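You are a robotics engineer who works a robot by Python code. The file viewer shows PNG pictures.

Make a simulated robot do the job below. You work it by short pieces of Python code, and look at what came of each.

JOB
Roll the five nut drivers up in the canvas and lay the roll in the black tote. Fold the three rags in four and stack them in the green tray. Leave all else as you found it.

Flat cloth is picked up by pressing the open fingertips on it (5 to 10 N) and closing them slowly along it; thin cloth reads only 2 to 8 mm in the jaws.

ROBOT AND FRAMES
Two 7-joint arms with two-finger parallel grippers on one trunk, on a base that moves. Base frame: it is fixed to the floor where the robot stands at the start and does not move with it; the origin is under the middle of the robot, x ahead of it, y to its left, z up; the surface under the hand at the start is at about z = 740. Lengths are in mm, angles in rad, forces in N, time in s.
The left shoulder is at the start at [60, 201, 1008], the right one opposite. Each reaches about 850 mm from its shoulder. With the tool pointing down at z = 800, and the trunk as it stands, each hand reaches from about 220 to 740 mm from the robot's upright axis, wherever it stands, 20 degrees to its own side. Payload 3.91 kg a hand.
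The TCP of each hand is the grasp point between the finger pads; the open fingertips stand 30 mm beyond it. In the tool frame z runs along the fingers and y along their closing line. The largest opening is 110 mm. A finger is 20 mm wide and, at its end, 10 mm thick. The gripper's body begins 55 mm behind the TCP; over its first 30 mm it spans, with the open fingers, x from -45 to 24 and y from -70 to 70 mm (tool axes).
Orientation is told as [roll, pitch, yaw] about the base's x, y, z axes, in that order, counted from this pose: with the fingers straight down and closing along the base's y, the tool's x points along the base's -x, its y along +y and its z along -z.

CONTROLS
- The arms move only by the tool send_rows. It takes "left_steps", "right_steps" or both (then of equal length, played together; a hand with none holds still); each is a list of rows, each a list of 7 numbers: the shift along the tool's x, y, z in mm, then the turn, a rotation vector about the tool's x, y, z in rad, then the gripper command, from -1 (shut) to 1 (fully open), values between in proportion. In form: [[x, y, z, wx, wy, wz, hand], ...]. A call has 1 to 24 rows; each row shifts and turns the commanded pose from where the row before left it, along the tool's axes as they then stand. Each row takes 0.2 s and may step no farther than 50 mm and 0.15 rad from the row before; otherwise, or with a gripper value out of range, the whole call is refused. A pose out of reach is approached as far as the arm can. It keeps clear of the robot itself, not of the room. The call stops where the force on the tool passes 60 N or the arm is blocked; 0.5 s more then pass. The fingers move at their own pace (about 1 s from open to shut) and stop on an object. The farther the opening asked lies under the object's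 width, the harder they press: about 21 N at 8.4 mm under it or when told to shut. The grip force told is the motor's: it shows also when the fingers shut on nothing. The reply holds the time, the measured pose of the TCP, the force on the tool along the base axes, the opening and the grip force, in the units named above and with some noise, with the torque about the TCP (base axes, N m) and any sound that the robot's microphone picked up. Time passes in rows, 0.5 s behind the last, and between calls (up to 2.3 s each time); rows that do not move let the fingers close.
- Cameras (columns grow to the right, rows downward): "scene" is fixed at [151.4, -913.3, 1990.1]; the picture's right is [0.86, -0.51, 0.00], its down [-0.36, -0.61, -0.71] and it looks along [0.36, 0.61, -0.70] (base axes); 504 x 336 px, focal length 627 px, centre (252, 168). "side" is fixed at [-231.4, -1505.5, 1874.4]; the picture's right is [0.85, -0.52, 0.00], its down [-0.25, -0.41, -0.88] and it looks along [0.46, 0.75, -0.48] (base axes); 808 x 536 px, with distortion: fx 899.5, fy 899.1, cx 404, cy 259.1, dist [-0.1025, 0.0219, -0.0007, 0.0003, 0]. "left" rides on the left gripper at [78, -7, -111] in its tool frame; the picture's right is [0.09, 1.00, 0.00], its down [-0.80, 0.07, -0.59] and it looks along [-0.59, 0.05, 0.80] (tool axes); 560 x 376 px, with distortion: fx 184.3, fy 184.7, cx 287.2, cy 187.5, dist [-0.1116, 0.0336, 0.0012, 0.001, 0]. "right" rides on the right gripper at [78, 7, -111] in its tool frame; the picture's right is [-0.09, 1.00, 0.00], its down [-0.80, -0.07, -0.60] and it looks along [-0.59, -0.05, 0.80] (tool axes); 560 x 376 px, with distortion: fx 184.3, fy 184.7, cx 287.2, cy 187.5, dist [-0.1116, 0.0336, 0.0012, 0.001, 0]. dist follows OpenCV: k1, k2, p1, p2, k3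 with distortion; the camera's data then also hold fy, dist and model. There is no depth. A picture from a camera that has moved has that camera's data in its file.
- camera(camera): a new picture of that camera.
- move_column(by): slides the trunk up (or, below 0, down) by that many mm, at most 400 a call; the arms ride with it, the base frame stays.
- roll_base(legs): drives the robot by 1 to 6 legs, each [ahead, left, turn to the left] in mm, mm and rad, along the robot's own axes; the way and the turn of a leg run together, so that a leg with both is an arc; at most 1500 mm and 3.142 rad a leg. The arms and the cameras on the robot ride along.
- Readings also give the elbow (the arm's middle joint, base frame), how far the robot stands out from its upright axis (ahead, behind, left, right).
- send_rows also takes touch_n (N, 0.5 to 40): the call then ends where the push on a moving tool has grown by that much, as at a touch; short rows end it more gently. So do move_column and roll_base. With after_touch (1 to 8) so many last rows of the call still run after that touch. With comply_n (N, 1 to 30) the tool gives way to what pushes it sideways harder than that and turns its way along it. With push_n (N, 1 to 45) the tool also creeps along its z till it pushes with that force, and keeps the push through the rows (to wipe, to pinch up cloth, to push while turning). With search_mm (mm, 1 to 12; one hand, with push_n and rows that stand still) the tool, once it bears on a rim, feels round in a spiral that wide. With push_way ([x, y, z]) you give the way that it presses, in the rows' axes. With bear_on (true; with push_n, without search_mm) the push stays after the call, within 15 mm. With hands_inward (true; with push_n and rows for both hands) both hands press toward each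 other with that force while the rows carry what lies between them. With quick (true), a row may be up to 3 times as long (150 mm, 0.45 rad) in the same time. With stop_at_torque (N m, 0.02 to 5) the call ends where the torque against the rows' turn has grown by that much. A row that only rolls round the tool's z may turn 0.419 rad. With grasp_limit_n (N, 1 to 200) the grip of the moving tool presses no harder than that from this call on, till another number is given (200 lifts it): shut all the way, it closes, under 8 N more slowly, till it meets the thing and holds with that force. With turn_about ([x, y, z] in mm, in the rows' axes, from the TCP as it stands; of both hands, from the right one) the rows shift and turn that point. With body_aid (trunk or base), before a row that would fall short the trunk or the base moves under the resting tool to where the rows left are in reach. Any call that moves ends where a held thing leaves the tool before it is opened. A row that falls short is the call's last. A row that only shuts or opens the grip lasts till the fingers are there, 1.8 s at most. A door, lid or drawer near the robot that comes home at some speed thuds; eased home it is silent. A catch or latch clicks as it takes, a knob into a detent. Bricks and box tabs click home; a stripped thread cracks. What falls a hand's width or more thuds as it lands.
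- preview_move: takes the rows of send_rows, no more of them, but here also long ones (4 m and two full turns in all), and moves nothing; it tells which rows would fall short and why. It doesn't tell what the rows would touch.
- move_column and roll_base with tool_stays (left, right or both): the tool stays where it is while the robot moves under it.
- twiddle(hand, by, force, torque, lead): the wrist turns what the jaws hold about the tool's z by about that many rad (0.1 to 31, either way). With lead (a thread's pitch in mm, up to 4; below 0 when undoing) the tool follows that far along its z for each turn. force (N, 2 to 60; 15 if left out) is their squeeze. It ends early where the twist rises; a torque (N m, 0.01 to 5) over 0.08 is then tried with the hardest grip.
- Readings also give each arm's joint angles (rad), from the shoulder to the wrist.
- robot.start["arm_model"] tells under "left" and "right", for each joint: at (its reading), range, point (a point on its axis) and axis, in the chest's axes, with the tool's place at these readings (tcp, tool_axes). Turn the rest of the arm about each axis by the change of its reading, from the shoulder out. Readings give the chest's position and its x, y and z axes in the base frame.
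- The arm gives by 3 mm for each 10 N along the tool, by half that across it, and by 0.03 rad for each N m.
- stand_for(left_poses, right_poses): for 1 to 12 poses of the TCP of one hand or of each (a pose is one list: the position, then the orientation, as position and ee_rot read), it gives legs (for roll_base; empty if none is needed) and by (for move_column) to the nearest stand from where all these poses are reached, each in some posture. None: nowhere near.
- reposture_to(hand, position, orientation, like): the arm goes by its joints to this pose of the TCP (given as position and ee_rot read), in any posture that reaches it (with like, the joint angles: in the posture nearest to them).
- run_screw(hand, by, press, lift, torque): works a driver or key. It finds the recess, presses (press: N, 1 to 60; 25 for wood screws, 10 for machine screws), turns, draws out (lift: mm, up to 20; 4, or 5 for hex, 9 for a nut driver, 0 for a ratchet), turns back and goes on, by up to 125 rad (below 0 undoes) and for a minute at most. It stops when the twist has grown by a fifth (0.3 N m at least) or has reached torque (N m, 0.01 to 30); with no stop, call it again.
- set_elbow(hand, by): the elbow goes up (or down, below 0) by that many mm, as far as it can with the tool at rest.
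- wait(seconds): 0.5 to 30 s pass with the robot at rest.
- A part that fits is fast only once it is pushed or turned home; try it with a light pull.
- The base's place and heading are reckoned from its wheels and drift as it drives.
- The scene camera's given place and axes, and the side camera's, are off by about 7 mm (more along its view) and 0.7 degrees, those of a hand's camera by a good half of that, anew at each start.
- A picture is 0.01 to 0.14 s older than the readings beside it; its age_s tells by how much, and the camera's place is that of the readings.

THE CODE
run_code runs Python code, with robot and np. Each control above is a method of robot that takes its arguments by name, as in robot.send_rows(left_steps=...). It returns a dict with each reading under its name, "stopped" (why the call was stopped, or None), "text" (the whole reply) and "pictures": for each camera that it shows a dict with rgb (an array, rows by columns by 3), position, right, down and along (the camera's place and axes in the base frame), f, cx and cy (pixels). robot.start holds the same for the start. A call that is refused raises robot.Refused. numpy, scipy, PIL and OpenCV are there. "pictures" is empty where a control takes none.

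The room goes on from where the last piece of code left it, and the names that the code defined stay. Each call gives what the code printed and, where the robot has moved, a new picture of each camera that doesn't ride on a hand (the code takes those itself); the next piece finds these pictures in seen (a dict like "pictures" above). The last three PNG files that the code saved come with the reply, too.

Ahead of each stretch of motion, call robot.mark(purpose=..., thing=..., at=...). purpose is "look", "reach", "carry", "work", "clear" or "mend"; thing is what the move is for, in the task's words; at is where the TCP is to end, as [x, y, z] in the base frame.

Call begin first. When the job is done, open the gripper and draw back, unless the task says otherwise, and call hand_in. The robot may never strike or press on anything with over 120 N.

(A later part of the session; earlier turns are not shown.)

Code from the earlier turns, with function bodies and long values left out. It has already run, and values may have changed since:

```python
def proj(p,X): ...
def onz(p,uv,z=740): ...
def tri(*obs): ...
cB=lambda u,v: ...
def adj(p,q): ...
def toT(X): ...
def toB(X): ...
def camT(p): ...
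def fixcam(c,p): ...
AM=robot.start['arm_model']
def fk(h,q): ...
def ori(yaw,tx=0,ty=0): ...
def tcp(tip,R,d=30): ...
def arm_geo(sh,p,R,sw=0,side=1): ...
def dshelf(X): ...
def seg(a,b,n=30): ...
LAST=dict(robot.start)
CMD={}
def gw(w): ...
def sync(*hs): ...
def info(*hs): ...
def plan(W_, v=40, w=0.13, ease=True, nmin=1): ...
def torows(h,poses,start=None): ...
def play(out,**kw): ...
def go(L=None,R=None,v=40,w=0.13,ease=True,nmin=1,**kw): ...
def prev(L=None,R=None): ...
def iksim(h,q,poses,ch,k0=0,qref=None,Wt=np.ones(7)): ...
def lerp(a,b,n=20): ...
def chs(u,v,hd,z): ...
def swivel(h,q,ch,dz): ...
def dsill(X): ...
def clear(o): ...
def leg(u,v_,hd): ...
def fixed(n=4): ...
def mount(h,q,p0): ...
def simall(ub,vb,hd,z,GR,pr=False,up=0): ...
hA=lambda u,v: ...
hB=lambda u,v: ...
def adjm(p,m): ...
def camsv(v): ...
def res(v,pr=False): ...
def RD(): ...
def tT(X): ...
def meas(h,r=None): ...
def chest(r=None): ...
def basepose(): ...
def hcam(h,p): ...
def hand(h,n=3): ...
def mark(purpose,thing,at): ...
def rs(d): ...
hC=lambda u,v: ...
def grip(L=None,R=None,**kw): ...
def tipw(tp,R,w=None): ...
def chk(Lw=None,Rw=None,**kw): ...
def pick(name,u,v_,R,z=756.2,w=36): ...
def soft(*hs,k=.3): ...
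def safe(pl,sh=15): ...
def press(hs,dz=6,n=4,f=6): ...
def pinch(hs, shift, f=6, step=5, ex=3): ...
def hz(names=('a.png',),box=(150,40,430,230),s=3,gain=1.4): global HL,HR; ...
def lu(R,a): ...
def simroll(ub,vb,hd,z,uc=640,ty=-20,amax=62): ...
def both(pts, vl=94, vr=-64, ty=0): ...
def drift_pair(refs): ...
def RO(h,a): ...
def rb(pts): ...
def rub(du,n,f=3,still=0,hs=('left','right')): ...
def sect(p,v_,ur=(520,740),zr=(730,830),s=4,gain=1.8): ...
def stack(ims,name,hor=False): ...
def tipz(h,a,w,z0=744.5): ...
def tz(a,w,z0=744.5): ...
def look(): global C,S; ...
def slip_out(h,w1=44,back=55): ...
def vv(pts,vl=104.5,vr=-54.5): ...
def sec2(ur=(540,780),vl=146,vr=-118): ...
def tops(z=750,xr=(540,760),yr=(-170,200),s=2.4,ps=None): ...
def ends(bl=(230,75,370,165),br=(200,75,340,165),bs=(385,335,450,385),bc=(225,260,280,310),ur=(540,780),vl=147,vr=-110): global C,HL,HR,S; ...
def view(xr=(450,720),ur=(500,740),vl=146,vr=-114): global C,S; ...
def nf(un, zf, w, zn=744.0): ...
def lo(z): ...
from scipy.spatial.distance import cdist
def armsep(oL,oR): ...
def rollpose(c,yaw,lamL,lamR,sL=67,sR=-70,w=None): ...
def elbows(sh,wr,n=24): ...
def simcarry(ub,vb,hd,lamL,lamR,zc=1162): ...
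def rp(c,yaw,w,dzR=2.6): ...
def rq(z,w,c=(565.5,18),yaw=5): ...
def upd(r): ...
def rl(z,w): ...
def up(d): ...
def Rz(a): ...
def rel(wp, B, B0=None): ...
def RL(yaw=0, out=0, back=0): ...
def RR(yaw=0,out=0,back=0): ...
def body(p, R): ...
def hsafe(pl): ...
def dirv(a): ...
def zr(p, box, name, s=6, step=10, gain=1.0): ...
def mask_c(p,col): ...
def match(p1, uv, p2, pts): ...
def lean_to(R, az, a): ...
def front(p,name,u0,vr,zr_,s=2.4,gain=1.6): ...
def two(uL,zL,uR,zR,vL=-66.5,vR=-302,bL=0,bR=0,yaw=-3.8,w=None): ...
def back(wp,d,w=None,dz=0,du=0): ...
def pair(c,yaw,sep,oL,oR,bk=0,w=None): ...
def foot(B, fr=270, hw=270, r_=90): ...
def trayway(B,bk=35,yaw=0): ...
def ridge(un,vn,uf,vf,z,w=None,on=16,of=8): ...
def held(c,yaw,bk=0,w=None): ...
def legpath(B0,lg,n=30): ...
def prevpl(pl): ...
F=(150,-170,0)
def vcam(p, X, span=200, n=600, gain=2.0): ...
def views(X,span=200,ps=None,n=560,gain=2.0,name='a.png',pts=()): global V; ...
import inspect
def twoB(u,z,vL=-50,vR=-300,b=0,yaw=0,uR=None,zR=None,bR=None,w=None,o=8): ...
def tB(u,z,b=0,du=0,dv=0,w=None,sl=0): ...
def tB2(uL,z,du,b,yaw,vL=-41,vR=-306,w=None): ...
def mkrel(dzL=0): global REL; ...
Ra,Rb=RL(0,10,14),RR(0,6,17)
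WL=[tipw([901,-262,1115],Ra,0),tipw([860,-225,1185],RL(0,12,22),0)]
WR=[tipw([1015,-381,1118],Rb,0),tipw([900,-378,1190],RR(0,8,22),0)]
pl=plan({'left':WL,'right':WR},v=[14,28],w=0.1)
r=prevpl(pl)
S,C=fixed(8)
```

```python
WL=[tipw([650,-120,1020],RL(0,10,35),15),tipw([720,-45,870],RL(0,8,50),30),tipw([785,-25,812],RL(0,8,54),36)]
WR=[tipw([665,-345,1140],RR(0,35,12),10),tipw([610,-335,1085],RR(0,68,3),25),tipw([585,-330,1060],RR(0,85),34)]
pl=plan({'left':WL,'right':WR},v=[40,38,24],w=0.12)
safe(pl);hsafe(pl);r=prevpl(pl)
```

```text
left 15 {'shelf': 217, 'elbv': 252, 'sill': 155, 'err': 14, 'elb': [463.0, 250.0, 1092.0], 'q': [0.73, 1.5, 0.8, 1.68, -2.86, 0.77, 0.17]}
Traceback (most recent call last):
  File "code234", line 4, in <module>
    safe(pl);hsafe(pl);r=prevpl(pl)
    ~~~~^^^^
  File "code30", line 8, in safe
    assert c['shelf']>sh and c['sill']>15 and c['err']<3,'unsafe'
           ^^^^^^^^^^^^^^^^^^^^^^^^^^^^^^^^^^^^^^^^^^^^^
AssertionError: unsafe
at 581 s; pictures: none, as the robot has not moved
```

```python
print(np.round(AM['left']['range'],2),np.round(AM['right']['range'],2))
r=prevpl({'left':pl['left']})
def test(h,wps,**k):
    p_=plan({h:wps},v=40);o=iksim(h,LAST[h+'_joint angles'],[(a,b) for a,b,_ in p_[h]],chest());c=clear(o)
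    rr=robot.preview_move(**{h+'_steps':torows(h,p_[h][:24])});print(len(p_[h]),c,rr['text'][:200])
for yaw,out in ((0,8),(0,25),(20,8),(-30,8),(-45,0)):
    print(yaw,out);test('left',[tipw([650,-120,1020],RL(yaw/2,10,35)),tipw([720,-45,870],RL(yaw,out,48)),tipw([880,-25,760],RL(yaw,out,50))])
print('cam top')
for ln in (45,55):
    test('left',[tipw([650,-120,1020],lu(RL(-40,0),25)),tipw([720,-45,870],lu(RL(-85,0),ln)),tipw([880,-25,760],lu(RL(-90,0),ln))])
print('right')
for yaw in (15,25,35):
    test('right',[tipw([660,-260,1000],RR(yaw/2,8,35)),tipw([740,-120,860],RR(yaw,8,50)),tipw([885,-45,760],RR(yaw,5,52))])
```

```text
[[-2.25  2.25]
 [-1.47  2.06]
 [-2.57  2.57]
 [ 0.03  2.65]
 [-2.86  2.86]
 [-2.01  2.01]
 [-3.    3.  ]] [[-2.25  2.25]
 [-1.47  2.06]
 [-2.57  2.57]
 [ 0.03  2.65]
 [-2.86  2.86]
 [-2.01  2.01]
 [-3.    3.  ]]
left hand would fall short: row 13, 14, 15 (row 13: joint 5 at its end (1 is at the shoulder); short by 6.0 mm and 0.0 rad; another posture of the arm reaches the last pose; with body_aid the robot looks for a place from which the rows are in reach)
0 8
16 {'shelf': 149, 'elbv': 250, 'sill': 186, 'err': 0, 'elb': [510.0, 178.0, 1088.0], 'q': [0.49, 1.58, 0.67, 1.15, -2.71, 0.44, 0.1]} every row is in reach
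0 25
16 {'shelf': 148, 'elbv': 297, 'sill': 136, 'err': 0, 'elb': [498.0, 198.0, 1081.0], 'q': [0.56, 1.58, 0.65, 1.03, -2.62, -0.03, -0.04]} every row is in reach
20 8
16 {'shelf': 149, 'elbv': 188, 'sill': 256, 'err': 0, 'elb': [533.0, 124.0, 1102.0], 'q': [0.31, 1.6, 0.56, 1.12, -2.59, 0.75, 0.41]} every row is in reach
-30 8
16 {'shelf': 119, 'elbv': 297, 'sill': 161, 'err': 0, 'elb': [536.0, 125.0, 1141.0], 'q': [0.27, 1.49, 0.03, 0.91, -1.99, -0.42, -0.42]} every row is in reach
-45 0
16 {'shelf': 115, 'elbv': 301, 'sill': 138, 'err': 0, 'elb': [472.0, 197.0, 1010.0], 'q': [0.66, 1.78, 1.2, 0.83, -1.13, 0.55, -2.52]} every row is in reach
cam top
20 {'shelf': 129, 'elbv': 200, 'sill': 255, 'err': 0, 'elb': [533.0, 132.0, 1126.0], 'q': [0.31, 1.52, 0.48, 1.11, -2.4, 0.53, -1.48]} every row is in reach
21 {'shelf': 166, 'elbv': 190, 'sill': 257, 'err': 5, 'elb': [532.0, 132.0, 1115.0], 'q': [0.32, 1.55, 0.42, 1.17, -2.86, 0.62, -1.04]} every row is in reach
right
17 {'shelf': 145, 'elbv': -138, 'sill': 517, 'err': 0, 'elb': [487.0, -182.0, 1109.0], 'q': [-0.54, 1.87, -0.67, 0.66, -0.31, -0.08, -0.74]} every row is in reach
17 {'shelf': 135, 'elbv': -212, 'sill': 546, 'err': 0, 'elb': [523.0, -248.0, 1115.0], 'q': [-0.33, 1.78, -0.2, 0.66, -0.74, -0.09, -0.98]} every row is in reach
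17 {'shelf': 125, 'elbv': -310, 'sill': 572, 'err': 0, 'elb': [530.0, -345.0, 1043.0], 'q': [0.03, 1.89, 0.82, 0.59, -1.31, 0.2, -1.64]} every row is in reach
at 581 s; pictures: scene, side
```

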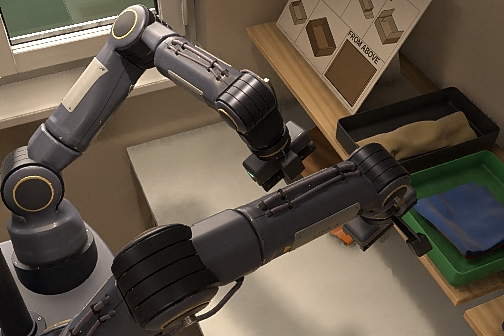

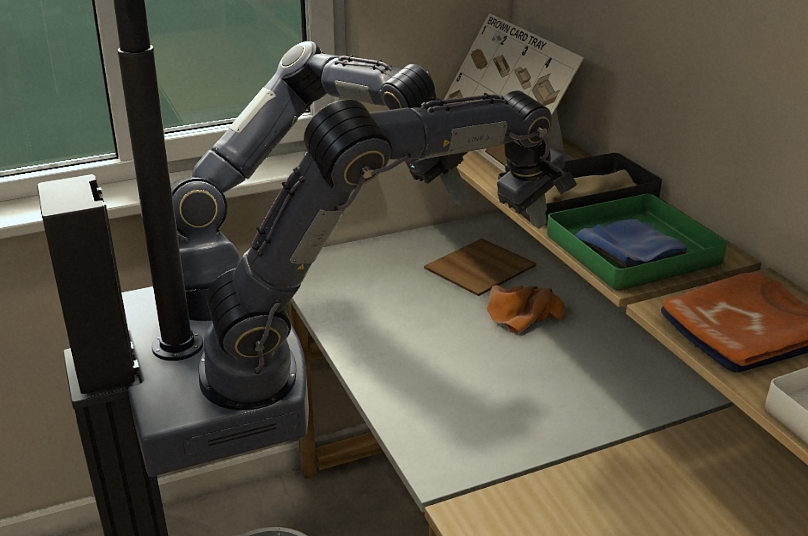

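```python
WL=[tipw([655,-135,1020],RL(10,10,32),15),tipw([730,-70,875],RL(20,8,43),30),tipw([800,-45,808],RL(20,8,46),36)]
pl=plan({'left':WL,'right':WR},v=[40,38,24],w=0.12)
safe(pl);hsafe(pl);r=prevpl(pl)
assert 'every row' in r['text']
mark('reach','orange rag',WL[-1][0])
play(pl)
info()
S,C=fixed(8)
HL=hand('left',6);HR=hand('right',6)
views([915,0,760],250,gain=1.9)
```

```text
left 15 {'shelf': 177, 'elbv': 175, 'sill': 268, 'err': 0, 'elb': [525.0, 156.0, 1155.0], 'q': [0.35, 1.42, 0.61, 1.54, -2.53, 0.96, 0.48]}
right 15 {'shelf': 210, 'elbv': -485, 'sill': 783, 'err': 0, 'elb': [378.0, -614.0, 1309.0], 'q': [0.79, 0.8, 0.41, 1.71, 0.72, 1.35, -2.4]}
left hand to shelf+bins 117.0 lowest body z 814.0 max v 44.0
right hand to shelf+bins 115.0 lowest body z 971.0 max v -327.0
hand-hand 110.0
every row is in reach
left tcp [778.5 -48.8 827.9] tip [799.8 -45.4 807.1] err [-0.  -0.4 -0.7] 0.5 F [0.7 0.4 0.1] w 35.0 gf 0.1 elb [ 523.  157. 1155.] q [ 0.35  1.42  0.61  1.54 -2.52  0.97  0.48]
right tcp [ 585.1 -359.9 1062.5] tip [ 585.  -330.  1059.9] err [ 0.1  0.  -0.1] 0.1 F [1.2 0.1 0.5] w 33.2 gf 0.0 elb [ 376. -615. 1311.] q [ 0.79  0.79  0.42  1.72  0.72  1.35 -2.4 ]
t 584.6 stopped None {}
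at 585 s; pictures: scene, side, a.png
```

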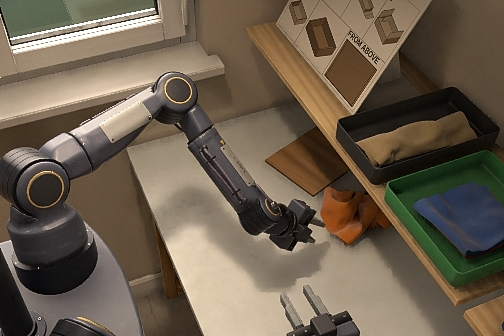

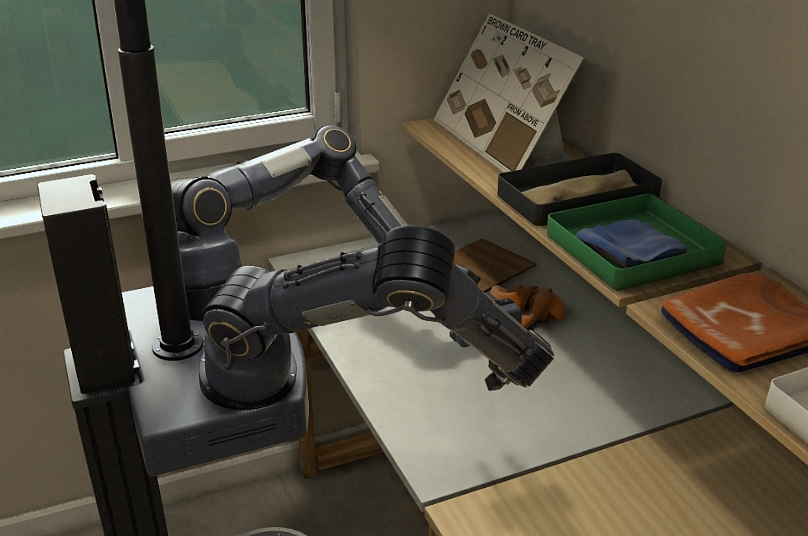

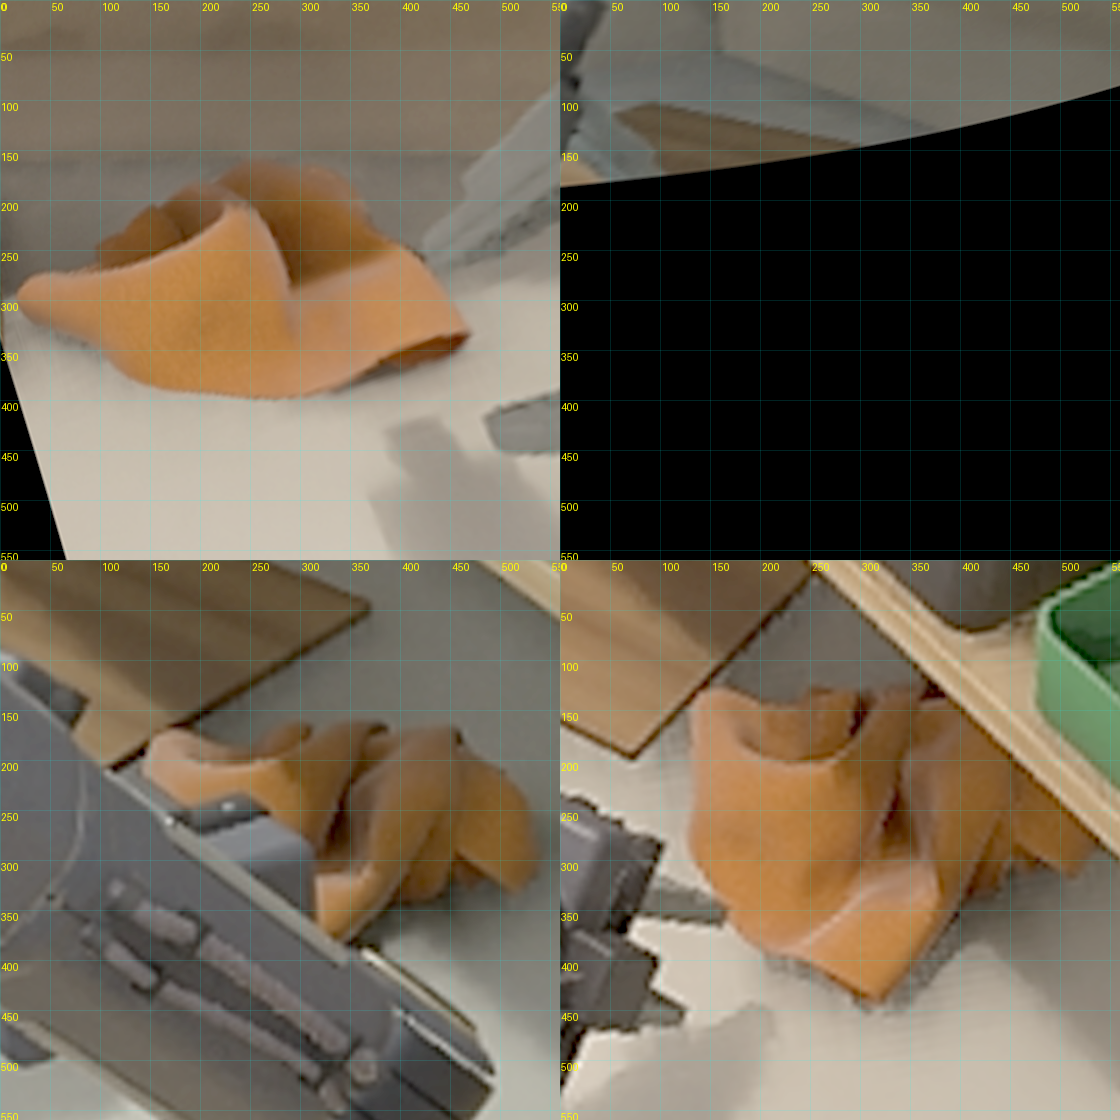

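```python
print('foldpt',tri((V[0],(468,333)),(V[3],(322,438))))
print('edge',match(V[0],(400,355),V[3],[(200,388),(240,398),(280,420),(320,440)]))
print('ridge top',tri((V[0],(400,247)),(V[3],(372,330))))
print('peak',tri((V[0],(238,205)),(V[3],(255,200)),(V[2],(260,203))))
print('leftpt',tri((V[0],(30,280)),(V[3],(150,130)),(V[2],(170,168))))
print('front',onz(V[0],np.array([[270,398],[160,388],[400,368],[455,352]]),741))
views([875,-45,755],110,ps=(HL,C),gain=2.0)
```

```text
foldpt (array([881.7, -76.5, 750. ]), [1.0, 1.0])
edge (array([864. , -43. , 754.3]), [0.0, 0.0])
ridge top (array([924.4, -55.2, 770.5]), [0.3, 0.3])
peak (array([915.2,  17.6, 794.6]), [1.5, 1.9, 3.0])
leftpt (array([923. , 111.7, 759. ]), [0.4, 1.0, 1.0])
front [[857.62013604   7.14291181 741.        ]
 [866.00340649  49.49060756 741.        ]
 [873.08076729 -46.35537628 741.        ]
 [882.58867758 -72.00846613 741.        ]]
at 585 s; pictures: a.png
```

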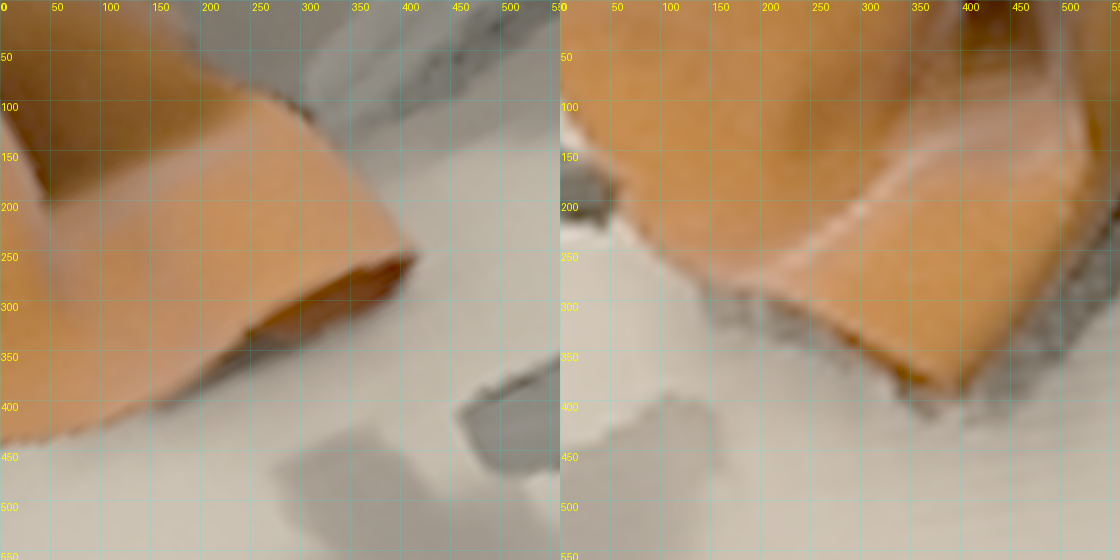

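```python
Rg=RL(20,2,52)
WL=[tipw([840,-57,772],RL(20,4,50),34),tipw([862,-48,764.5],Rg,34),tipw([893,-37,764],Rg,34)]
pl=plan({'left':WL},v=[16,9,9],w=0.1)
safe(pl);hsafe(pl);r=prevpl(pl)
assert 'every row' in r['text']
mark('reach','orange rag',WL[-1][0])
play(pl)
info('left')
S,C=fixed(4)
HL=hand('left',5)
views([885,-40,760],160,ps=(HL,C),gain=1.9)
```

```text
left 11 {'shelf': 139, 'elbv': 149, 'sill': 270, 'err': 0, 'elb': [541.0, 88.0, 1093.0], 'q': [0.21, 1.66, 0.57, 0.99, -2.51, 0.86, 0.35]}
left hand to shelf+bins 115.0 lowest body z 761.0 max v 39.0
every row is in reach
left tcp [870.2 -45.1 782.3] tip [892.8 -38.1 763.8] err [-0.2 -1.  -0.2] 0.2 F [0.9 0.2 0.4] w 35.0 gf 0.1 elb [ 539.   87. 1096.] q [ 0.21  1.66  0.56  1.   -2.5   0.87  0.36]
t 587.3 stopped None {}
at 587 s; pictures: scene, side, a.png
```

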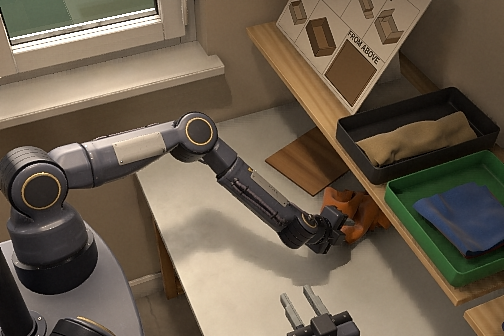

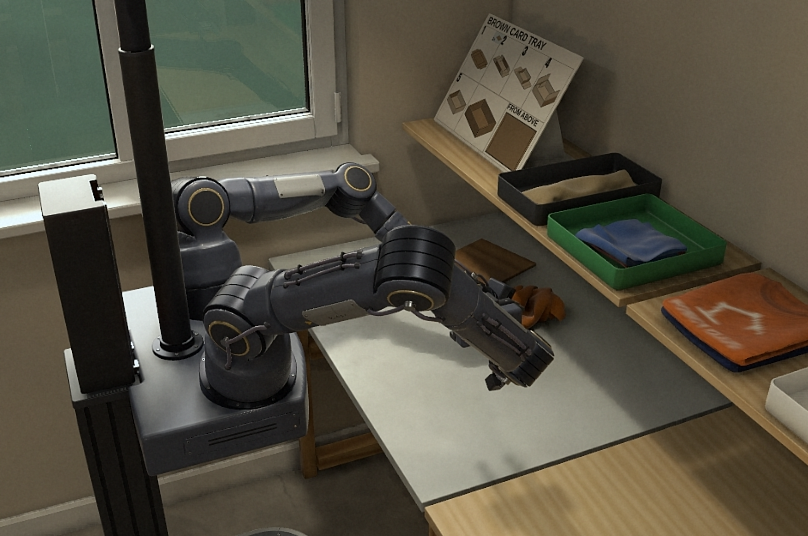

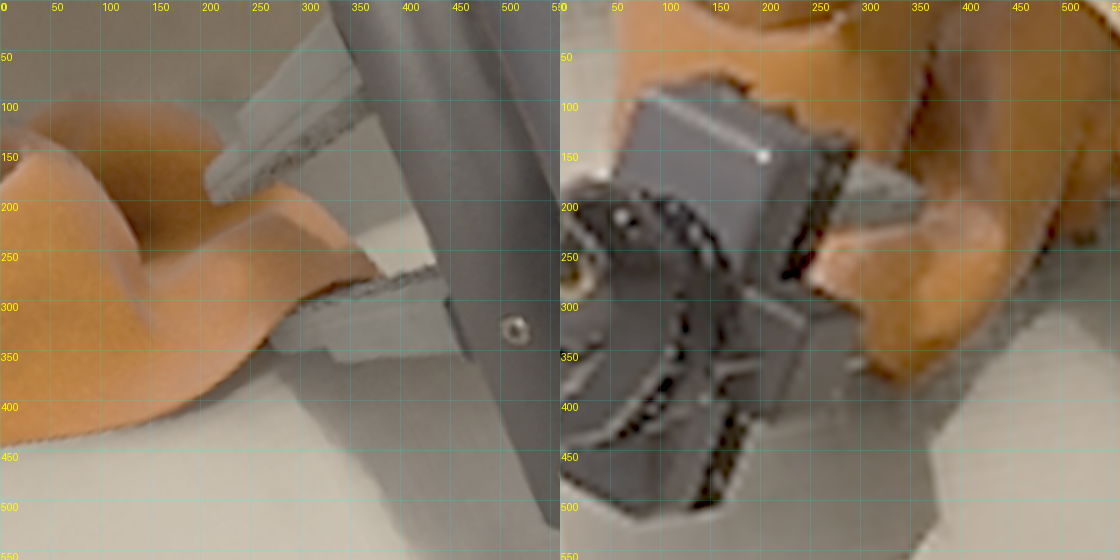

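```python
mark('reach','orange rag',tipw([897,-36,760],Rg)[0])
go([tipw([898,-36,760],Rg,6)],None,v=2,nmin=5)
grip(L=0);info('left')
mark('carry','orange rag',tipw([860,-50,810],RL(20,4,46))[0])
go([tipw([860,-50,810],RL(20,4,46))],None,v=14)
info('left')
S,C=fixed(4)
HL=hand('left',5)
views([880,-30,790],240,ps=(HL,C),gain=1.9)
```

```text
left tcp [875.1 -43.6 778.2] tip [897.7 -36.5 759.7] err [-0.4 -0.5 -0.3] 0.1 F [ 1.1 -0.1  0.3] w 2.0 gf 21.2 elb [ 540.   84. 1092.] q [ 0.21  1.67  0.56  0.97 -2.5   0.85  0.35]
t 590.0 stopped None {}
left tcp [839.3 -55.7 830.6] tip [860.2 -50.3 809.7] err [ 0.3 -0.3 -0.2] 0.2 F [0.8 0.2 0.2] w 2.0 gf 21.0 elb [ 536.  117. 1144.] q [ 0.25  1.49  0.62  1.25 -2.36  0.92  0.29]
t 591.8 stopped None {}
at 592 s; pictures: scene, side, a.png
```

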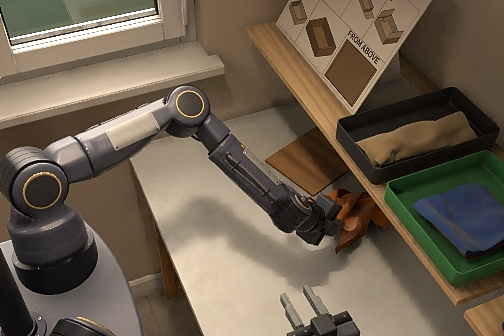

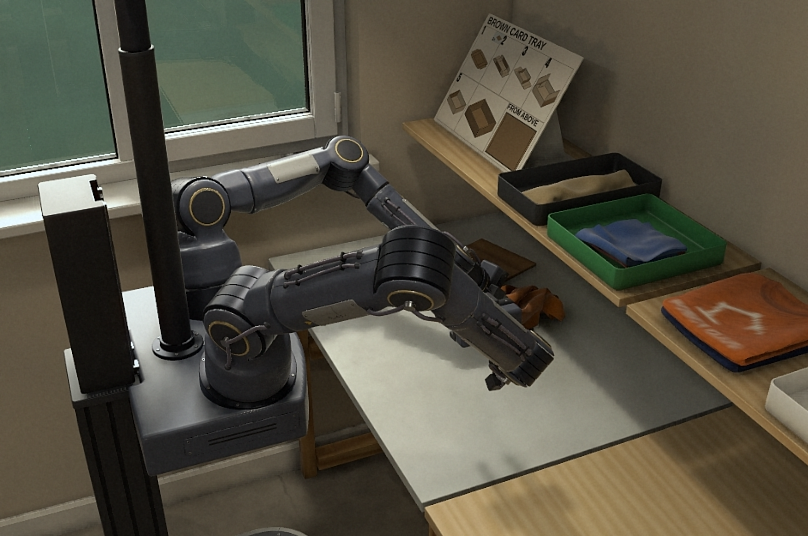

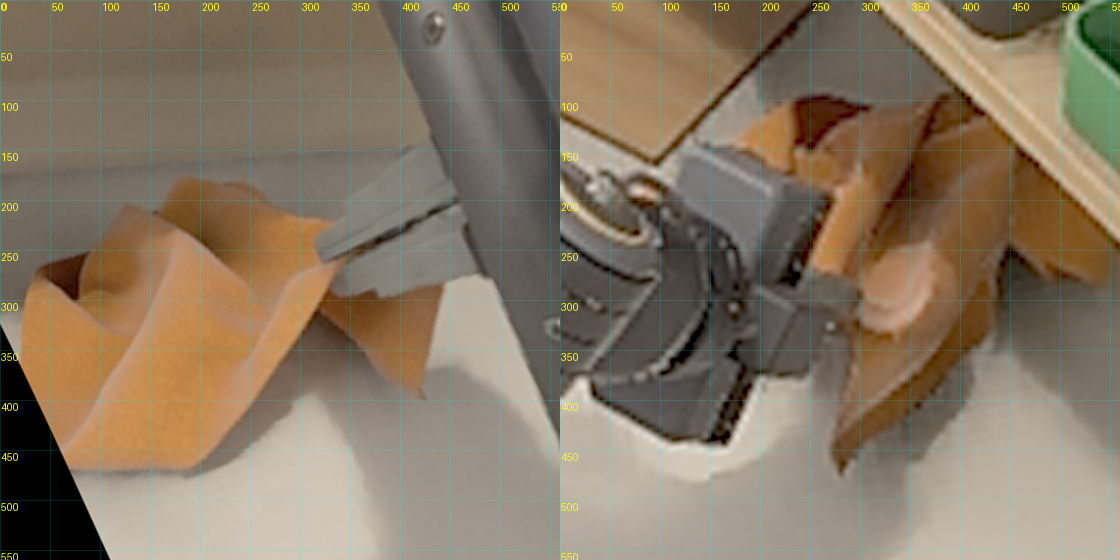

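```python
WL=[tipw([770,-75,890],RL(15,6,38)),tipw([665,-115,1030],RL(6,8,18)),tipw([595,-160,1150],RL(0,10,0))]
pl=plan({'left':WL},v=[26,32,28],w=0.1)
safe(pl);hsafe(pl);r=prevpl(pl)
assert 'every row' in r['text']
mark('carry','orange rag',WL[-1][0])
play(pl)
info()
S,C=fixed(5)
HL=hand('left',4);HR=hand('right',4)
views([595,-160,990],480,gain=1.8)
```

```text
left 17 {'shelf': 120, 'elbv': 186, 'sill': 293, 'err': 0, 'elb': [457.0, 158.0, 1342.0], 'q': [0.21, 0.83, 1.26, 1.51, -0.88, 1.54, -0.46]}
left hand to shelf+bins 71.0 lowest body z 825.0 max v 29.0
every row is in reach
left tcp [ 595.9 -154.3 1179.4] tip [ 595.9 -159.5 1149.8] err [ 0.9  0.5 -0.1] 0.2 F [-0.4 -0.6  0.1] w 2.0 gf 21.2 elb [ 457.  158. 1338.] q [ 0.22  0.85  1.28  1.51 -0.9   1.56 -0.45]
right tcp [ 585.2 -360.1 1062.5] tip [ 585.2 -330.2 1059.9] err [ 0.2 -0.2 -0.1] 0.0 F [1.1 0.1 0.5] w 33.2 gf 0.2 elb [ 376. -615. 1311.] q [ 0.79  0.79  0.42  1.72  0.72  1.35 -2.4 ]
t 596.3 stopped None {}
at 598 s; pictures: scene, side, a.png
```

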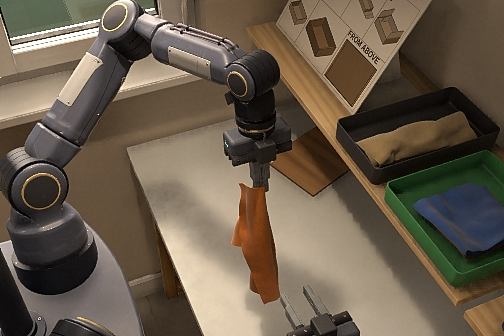

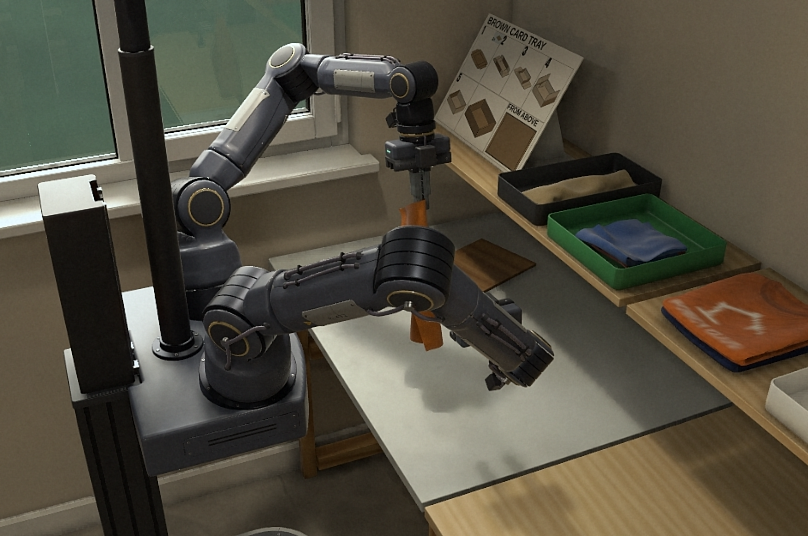

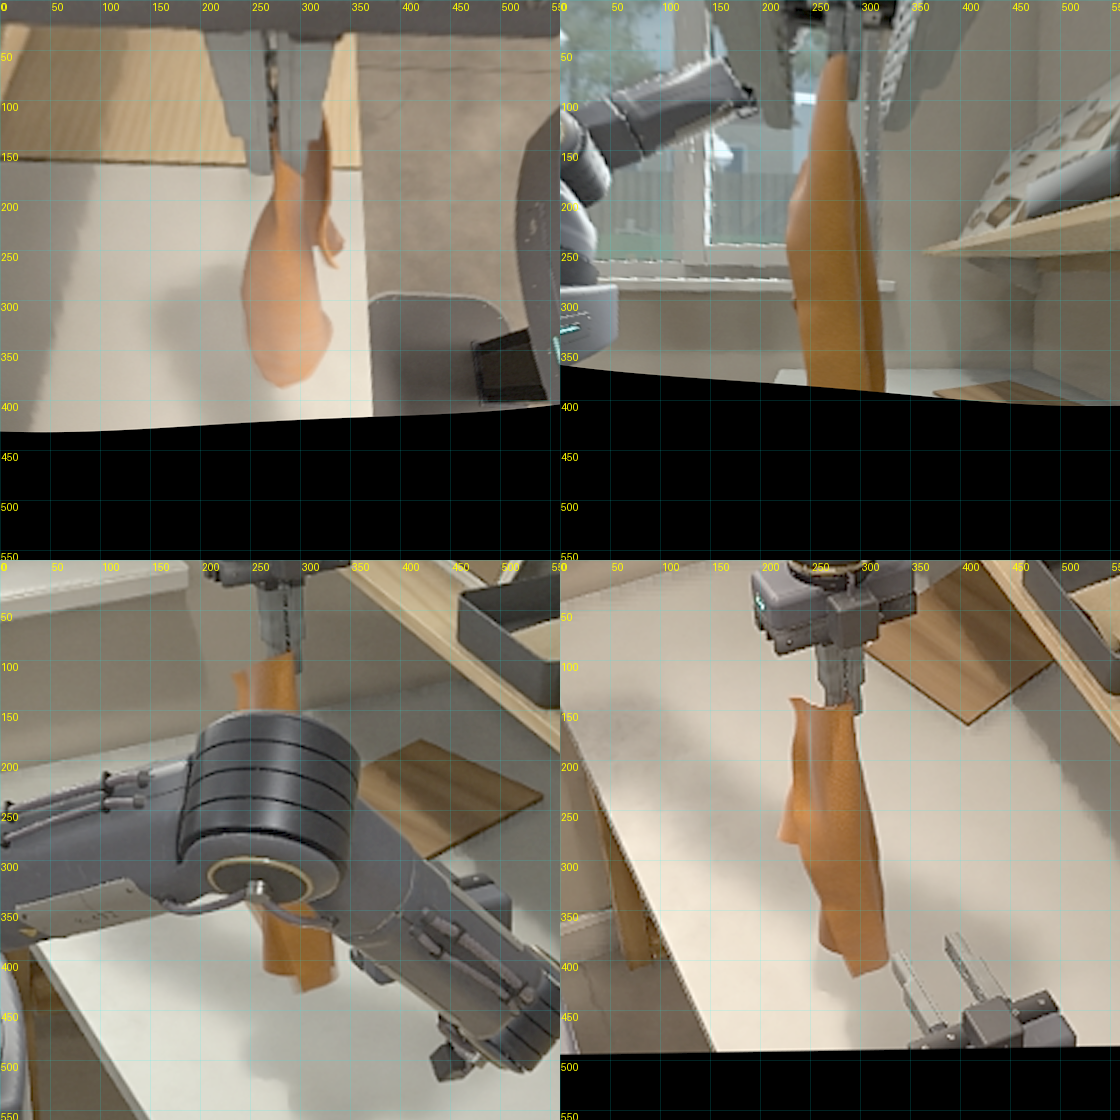

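```python
print('A',tri((V[0],(338,267)),(V[3],(230,138)),(V[2],(232,112))))
print('curl',tri((V[0],(322,110)),(V[3],(262,147))))
print('kink',tri((V[0],(343,245)),(V[3],(218,277))))
print('bottom',tri((V[2],(302,432)),(V[3],(294,417))))
S,C=fixed(8);HL=hand('left',6);HR=hand('right',6)
views([580,-160,1100],200,gain=1.8)
```

```text
A (array([ 570.3, -115.8, 1134.5]), [2.0, 1.2, 1.0])
curl (array([ 578.2, -166. , 1168.8]), [0.8, 0.8])
kink (array([ 541.8, -170.9, 1035. ]), [6.9, 6.9])
bottom (array([ 581.5, -227.4,  878.3]), [3.1, 3.1])
at 599 s; pictures: a.png
```

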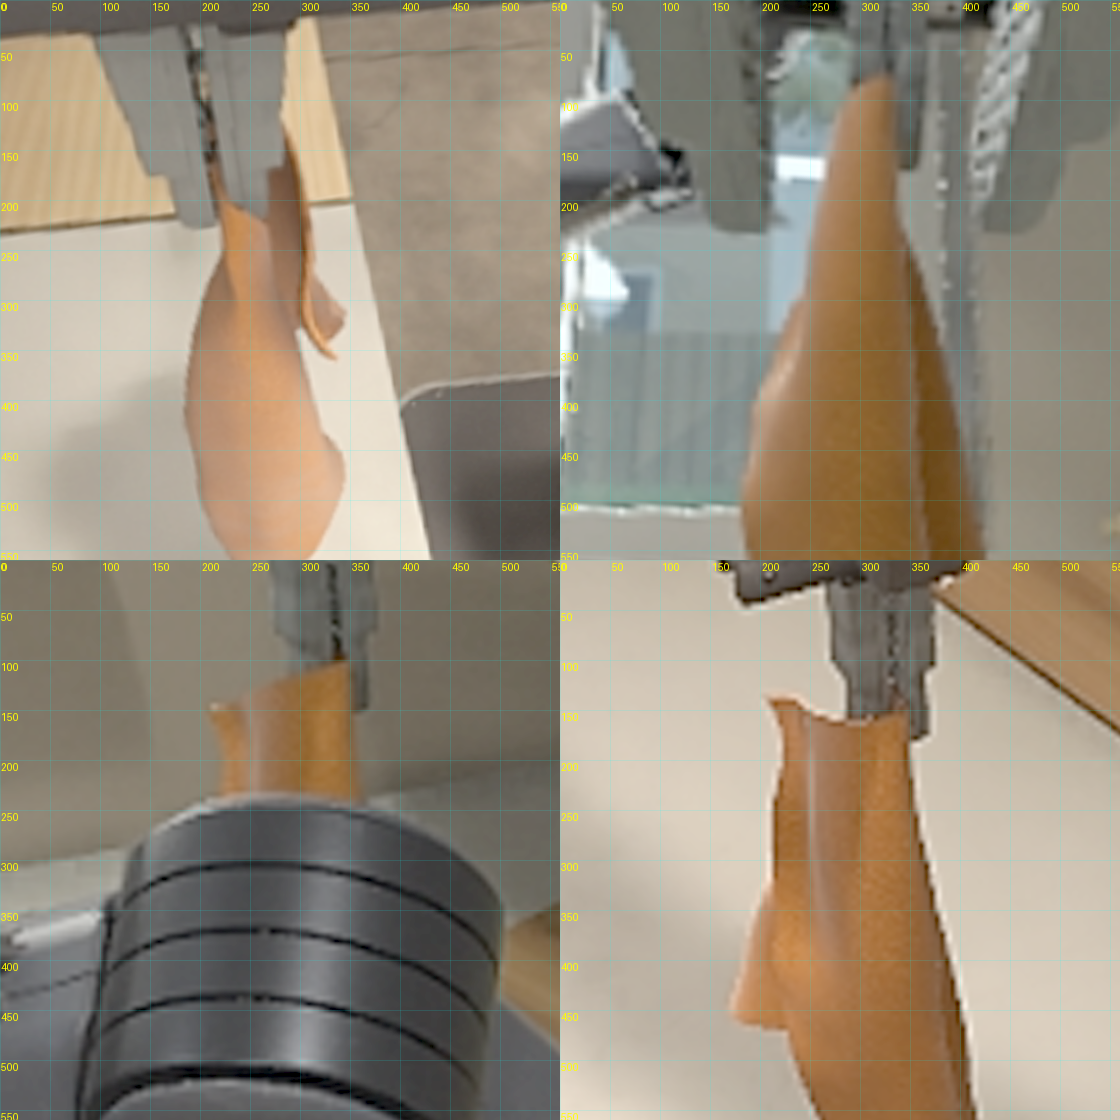

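```python
WL=[tipw([590,-150,1145],RL(85,10,0)),tipw([580,-140,1135],RL(170,10,0))]
WR=[tipw([592,-300,1080],RR(0,85),30),tipw([600,-265,1104],RR(0,85),28)]
pl=plan({'left':WL,'right':WR},v=30,w=0.14)
safe(pl);hsafe(pl);r=prevpl(pl)
assert 'every row' in r['text']
mark('reach','orange rag',WR[-1][0])
play(pl)
info()
S,C=fixed(6)
HL=hand('left',5);HR=hand('right',5)
views([595,-170,1100],200,gain=1.8)
```

```text
left 23 {'shelf': 361, 'elbv': 160, 'sill': 384, 'err': 0, 'elb': [407.0, 79.0, 1417.0], 'q': [-0.24, 0.64, 0.62, 1.51, -0.72, 1.54, 2.41]}
right 23 {'shelf': 204, 'elbv': -590, 'sill': 783, 'err': 0, 'elb': [386.0, -590.0, 1333.0], 'q': [0.67, 0.73, 0.49, 1.77, 0.82, 1.21, -2.32]}
left hand to shelf+bins 187.0 lowest body z 1215.0 max v -30.0
right hand to shelf+bins 168.0 lowest body z 972.0 max v -265.0
hand-hand 105.0
every row is in reach
left tcp [ 580.  -144.6 1163.7] tip [ 580.8 -139.4 1134.2] err [ 0.9  0.6 -0.8] 0.1 F [-0.3 -0.2 -0.3] w 2.0 gf 20.2 elb [ 405.   80. 1418.] q [-0.24  0.64  0.62  1.52 -0.72  1.53  2.41]
right tcp [ 600.5 -295.3 1106.7] tip [ 600.4 -265.4 1104.1] err [ 0.5 -0.4  0.1] 0.1 F [1.1 0.  0.4] w 27.3 gf 0.0 elb [ 384. -591. 1334.] q [ 0.68  0.73  0.5   1.78  0.82  1.22 -2.32]
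t 604.2 stopped None {}
at 606 s; pictures: scene, side, a.png
```

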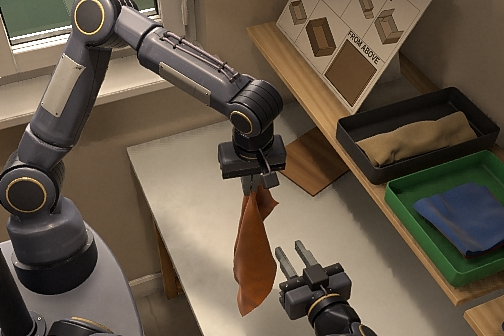

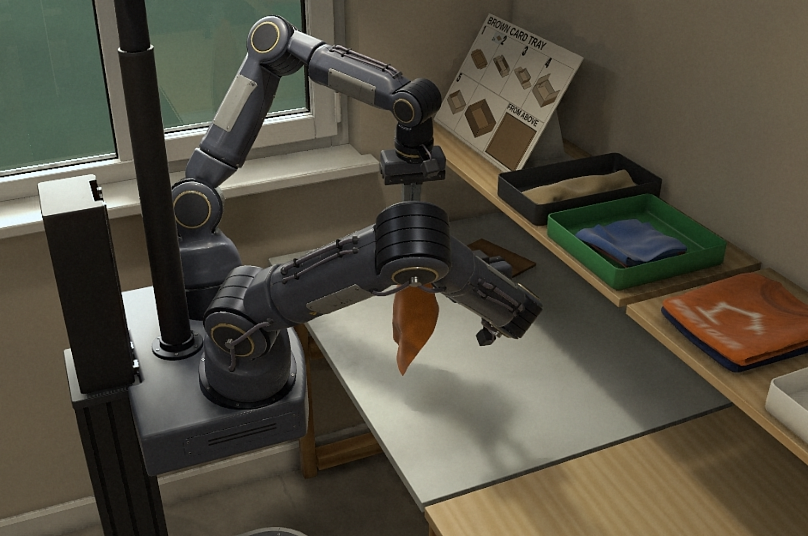

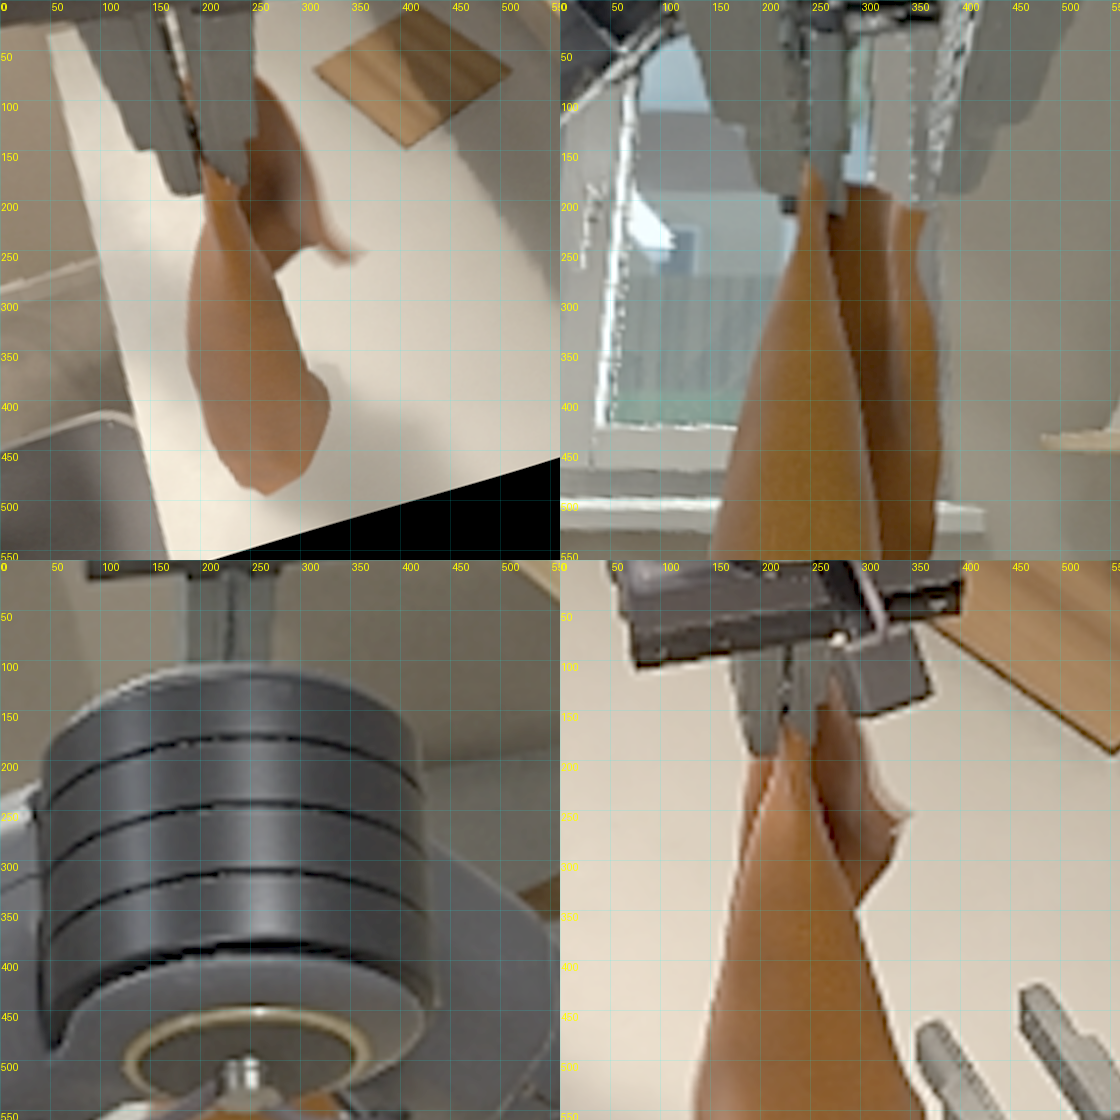

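```python
print('A',tri((V[0],(366,252)),(V[1],(362,208)),(V[3],(350,253))))
sideR=[(362,208),(357,240),(358,275),(375,320),(380,400),(378,500)]
for p in [(337,268),(332,285),(329,305),(312,328),(296,347)]:print('side',p,match(V[3],p,V[1],sideR))
topR=[(362,208),(335,205),(330,190),(285,183)]
for p in [(335,238),(318,205),(305,150),(285,105)]:print('top',p,match(V[0],p,V[1],topR))
bodyR=[(265,215),(290,330),(305,430),(320,555)]
for p in [(240,215),(275,278),(305,365)]:print('body',p,match(V[0],p,V[1],bodyR))
views([612,-165,1115],90,ps=(HL,HR,C),gain=1.8)
```

```text
A (array([ 619.9, -182.2, 1120.9]), [2.4, 4.0, 4.8])
side (337, 268) (array([ 633. , -138.8, 1056.3]), [0.1, 0.1])
side (332, 285) (array([ 632.7, -135.4, 1043.3]), [0.1, 0.1])
side (329, 305) (array([ 632.2, -134. , 1030.3]), [0.0, 0.0])
side (312, 328) (array([ 628.2, -135.1, 1022.2]), [3.6, 3.6])
side (296, 347) (array([ 623.4, -140.2, 1021.4]), [7.9, 7.9])
top (335, 238) (array([ 609.8, -177.1, 1132. ]), [0.0, 0.0])
top (318, 205) (array([ 607.9, -167.2, 1136.5]), [0.1, 0.1])
top (305, 150) (array([ 610.1, -151.2, 1142.6]), [0.2, 0.2])
top (285, 105) (array([ 608.3, -137.8, 1148.6]), [0.1, 0.1])
body (240, 215) (array([ 587.7, -157.5, 1128.9]), [1.4, 1.4])
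body (275, 278) (array([ 591.1, -176. , 1115.9]), [0.0, 0.0])
body (305, 365) (array([ 590.5, -205.1, 1111.9]), [0.2, 0.2])
at 606 s; pictures: a.png
```

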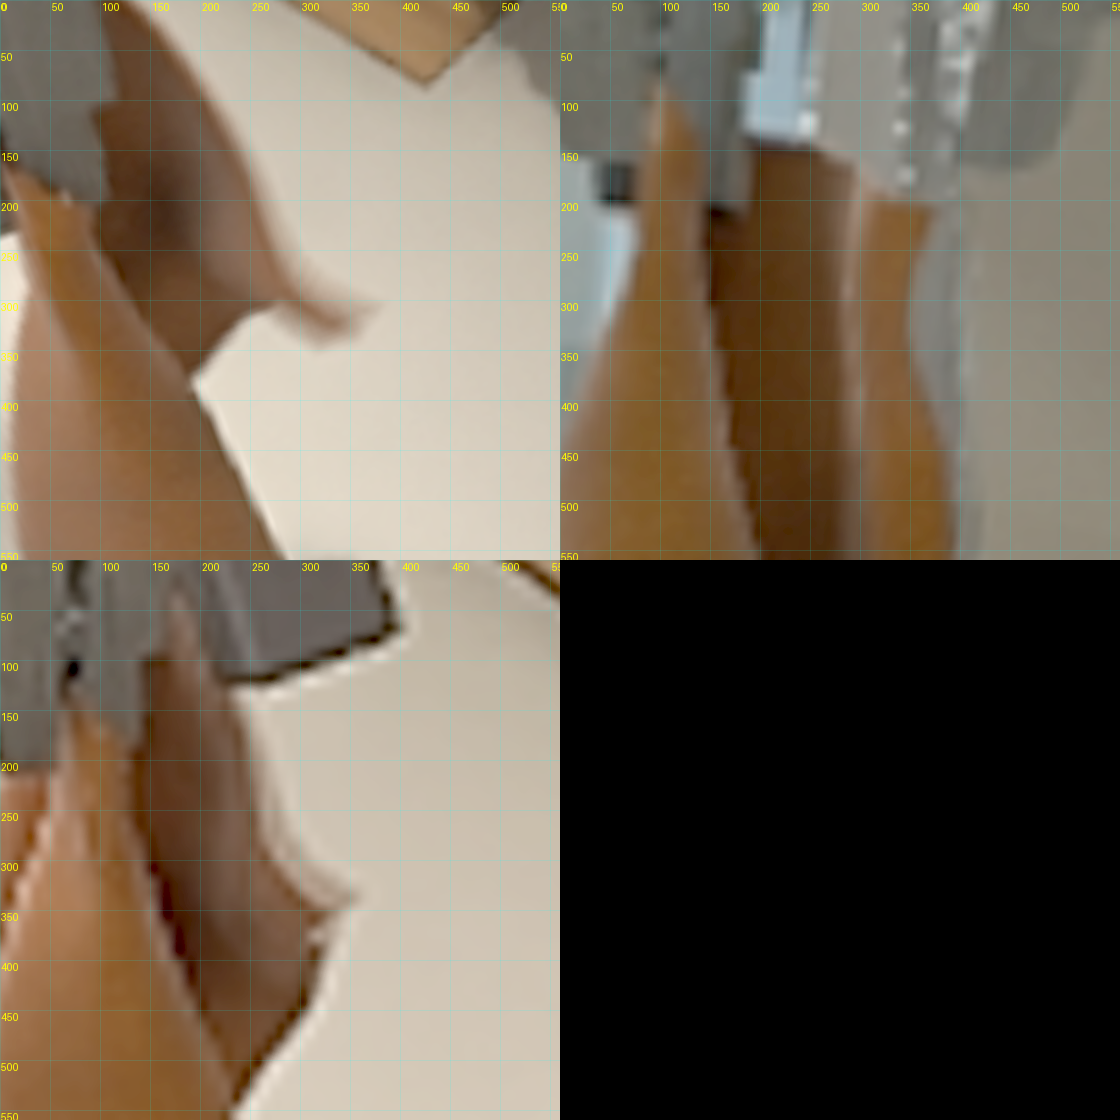

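```python
print('A',tri((V[0],(380,307)),(V[1],(375,207))),tri((V[0],(380,307)),(V[2],(358,337))))
sideR=[(375,207),(355,260),(348,320),(360,380),(383,450),(392,555)]
for p in [(360,325),(330,343),(300,335),(275,308),(245,320),(200,372)]:print('side',p,match(V[0],p,V[1],sideR))
topR=[(375,207),(330,203),(300,180),(285,160),(250,143),(190,140)]
for p in [(340,298),(305,275),(280,225),(255,160),(210,85)]:print('top',p,match(V[0],p,V[1],topR))
for x in [(620,-182,1121),(609,-167,1136)]:print([proj(q,x)[0].round() for q in V])
pL,RL_=meas('left');print('left tip in views',[proj(q,pL+30*RL_[:,2])[0].round() for q in V])
```

```text
A (array([ 623.4, -180.2, 1121.4]), [2.4, 2.4]) (array([ 624.6, -172.7, 1104.7]), [2.4, 2.4])
side (360, 325) (array([ 621.9, -174.5, 1106.2]), [0.0, 0.0])
side (330, 343) (array([ 628.2, -159.8, 1071.5]), [1.6, 1.6])
side (300, 335) (array([ 626.4, -155.4, 1071.6]), [4.1, 4.1])
side (275, 308) (array([ 625.9, -148.3, 1073.2]), [5.4, 5.4])
side (245, 320) (array([ 614.3, -165.1, 1106.7]), [8.6, 8.6])
side (200, 372) (array([ 608.7, -170. , 1105.6]), [13.7, 13.7])
top (340, 298) (array([ 614.5, -178.3, 1126.9]), [0.0, 0.0])
top (305, 275) (array([ 610.2, -175.4, 1132.5]), [0.0, 0.0])
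top (280, 225) (array([ 610.3, -168. , 1135.7]), [0.0, 0.0])
top (255, 160) (array([ 611.5, -158.5, 1139.2]), [0.0, 0.0])
top (210, 85) (array([ 610.5, -147.1, 1144.6]), [0.0, 0.0])
[array([382., 321.]), array([339., 210.]), array([372., 310.])]
[array([269., 222.]), array([262., 153.]), array([268., 206.])]
left tip in views [array([ 13., 173.]), array([ 97., 217.]), array([ 35., 155.])]
at 606 s; pictures: none, as the robot has not moved
```

```python
Rq=RR(0,98)
WR=[tipw([616,-220,1113],RR(0,95),30),tipw([617,-190,1118],Rq,30),tipw([616.5,-159,1122],Rq,30)]
pl=plan({'right':WR},v=[16,12,9],w=0.1)
safe(pl);r=prevpl(pl)
print(min(cdist(body(*x[:2])[3:],body(*CMD['left'])[3:]).min() for x in pl['right']))
assert 'every row' in r['text']
mark('reach','orange rag',WR[-1][0])
play(pl)
info()
S,C=fixed(4)
HL=hand('left',4);HR=hand('right',4)
views([612,-165,1115],130,ps=(HL,HR,C),gain=1.8)
```

```text
right 11 {'shelf': 180, 'elbv': -574, 'sill': 783, 'err': 0, 'elb': [446.0, -574.0, 1277.0], 'q': [0.55, 0.97, 0.63, 1.77, 1.03, 1.05, -2.46]}
every row is in reach
83.99632023346834
left tcp [ 580.1 -144.9 1164.1] tip [ 581.  -139.7 1134.6] err [ 1.   0.3 -0.4] 0.2 F [-0.4  0.  -0.4] w 2.0 gf 21.0 elb [ 405.   80. 1418.] q [-0.24  0.64  0.62  1.52 -0.72  1.54  2.41]
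right tcp [ 616.9 -188.6 1117.5] tip [ 616.7 -158.9 1121.6] err [ 0.4  0.1 -0.3] 0.3 F [1.2 0.1 0.5] w 30.4 gf 0.1 elb [ 445. -572. 1280.] q [ 0.54  0.96  0.62  1.78  1.03  1.06 -2.47]
t 608.7 stopped None {}
at 609 s; pictures: scene, side, a.png
```

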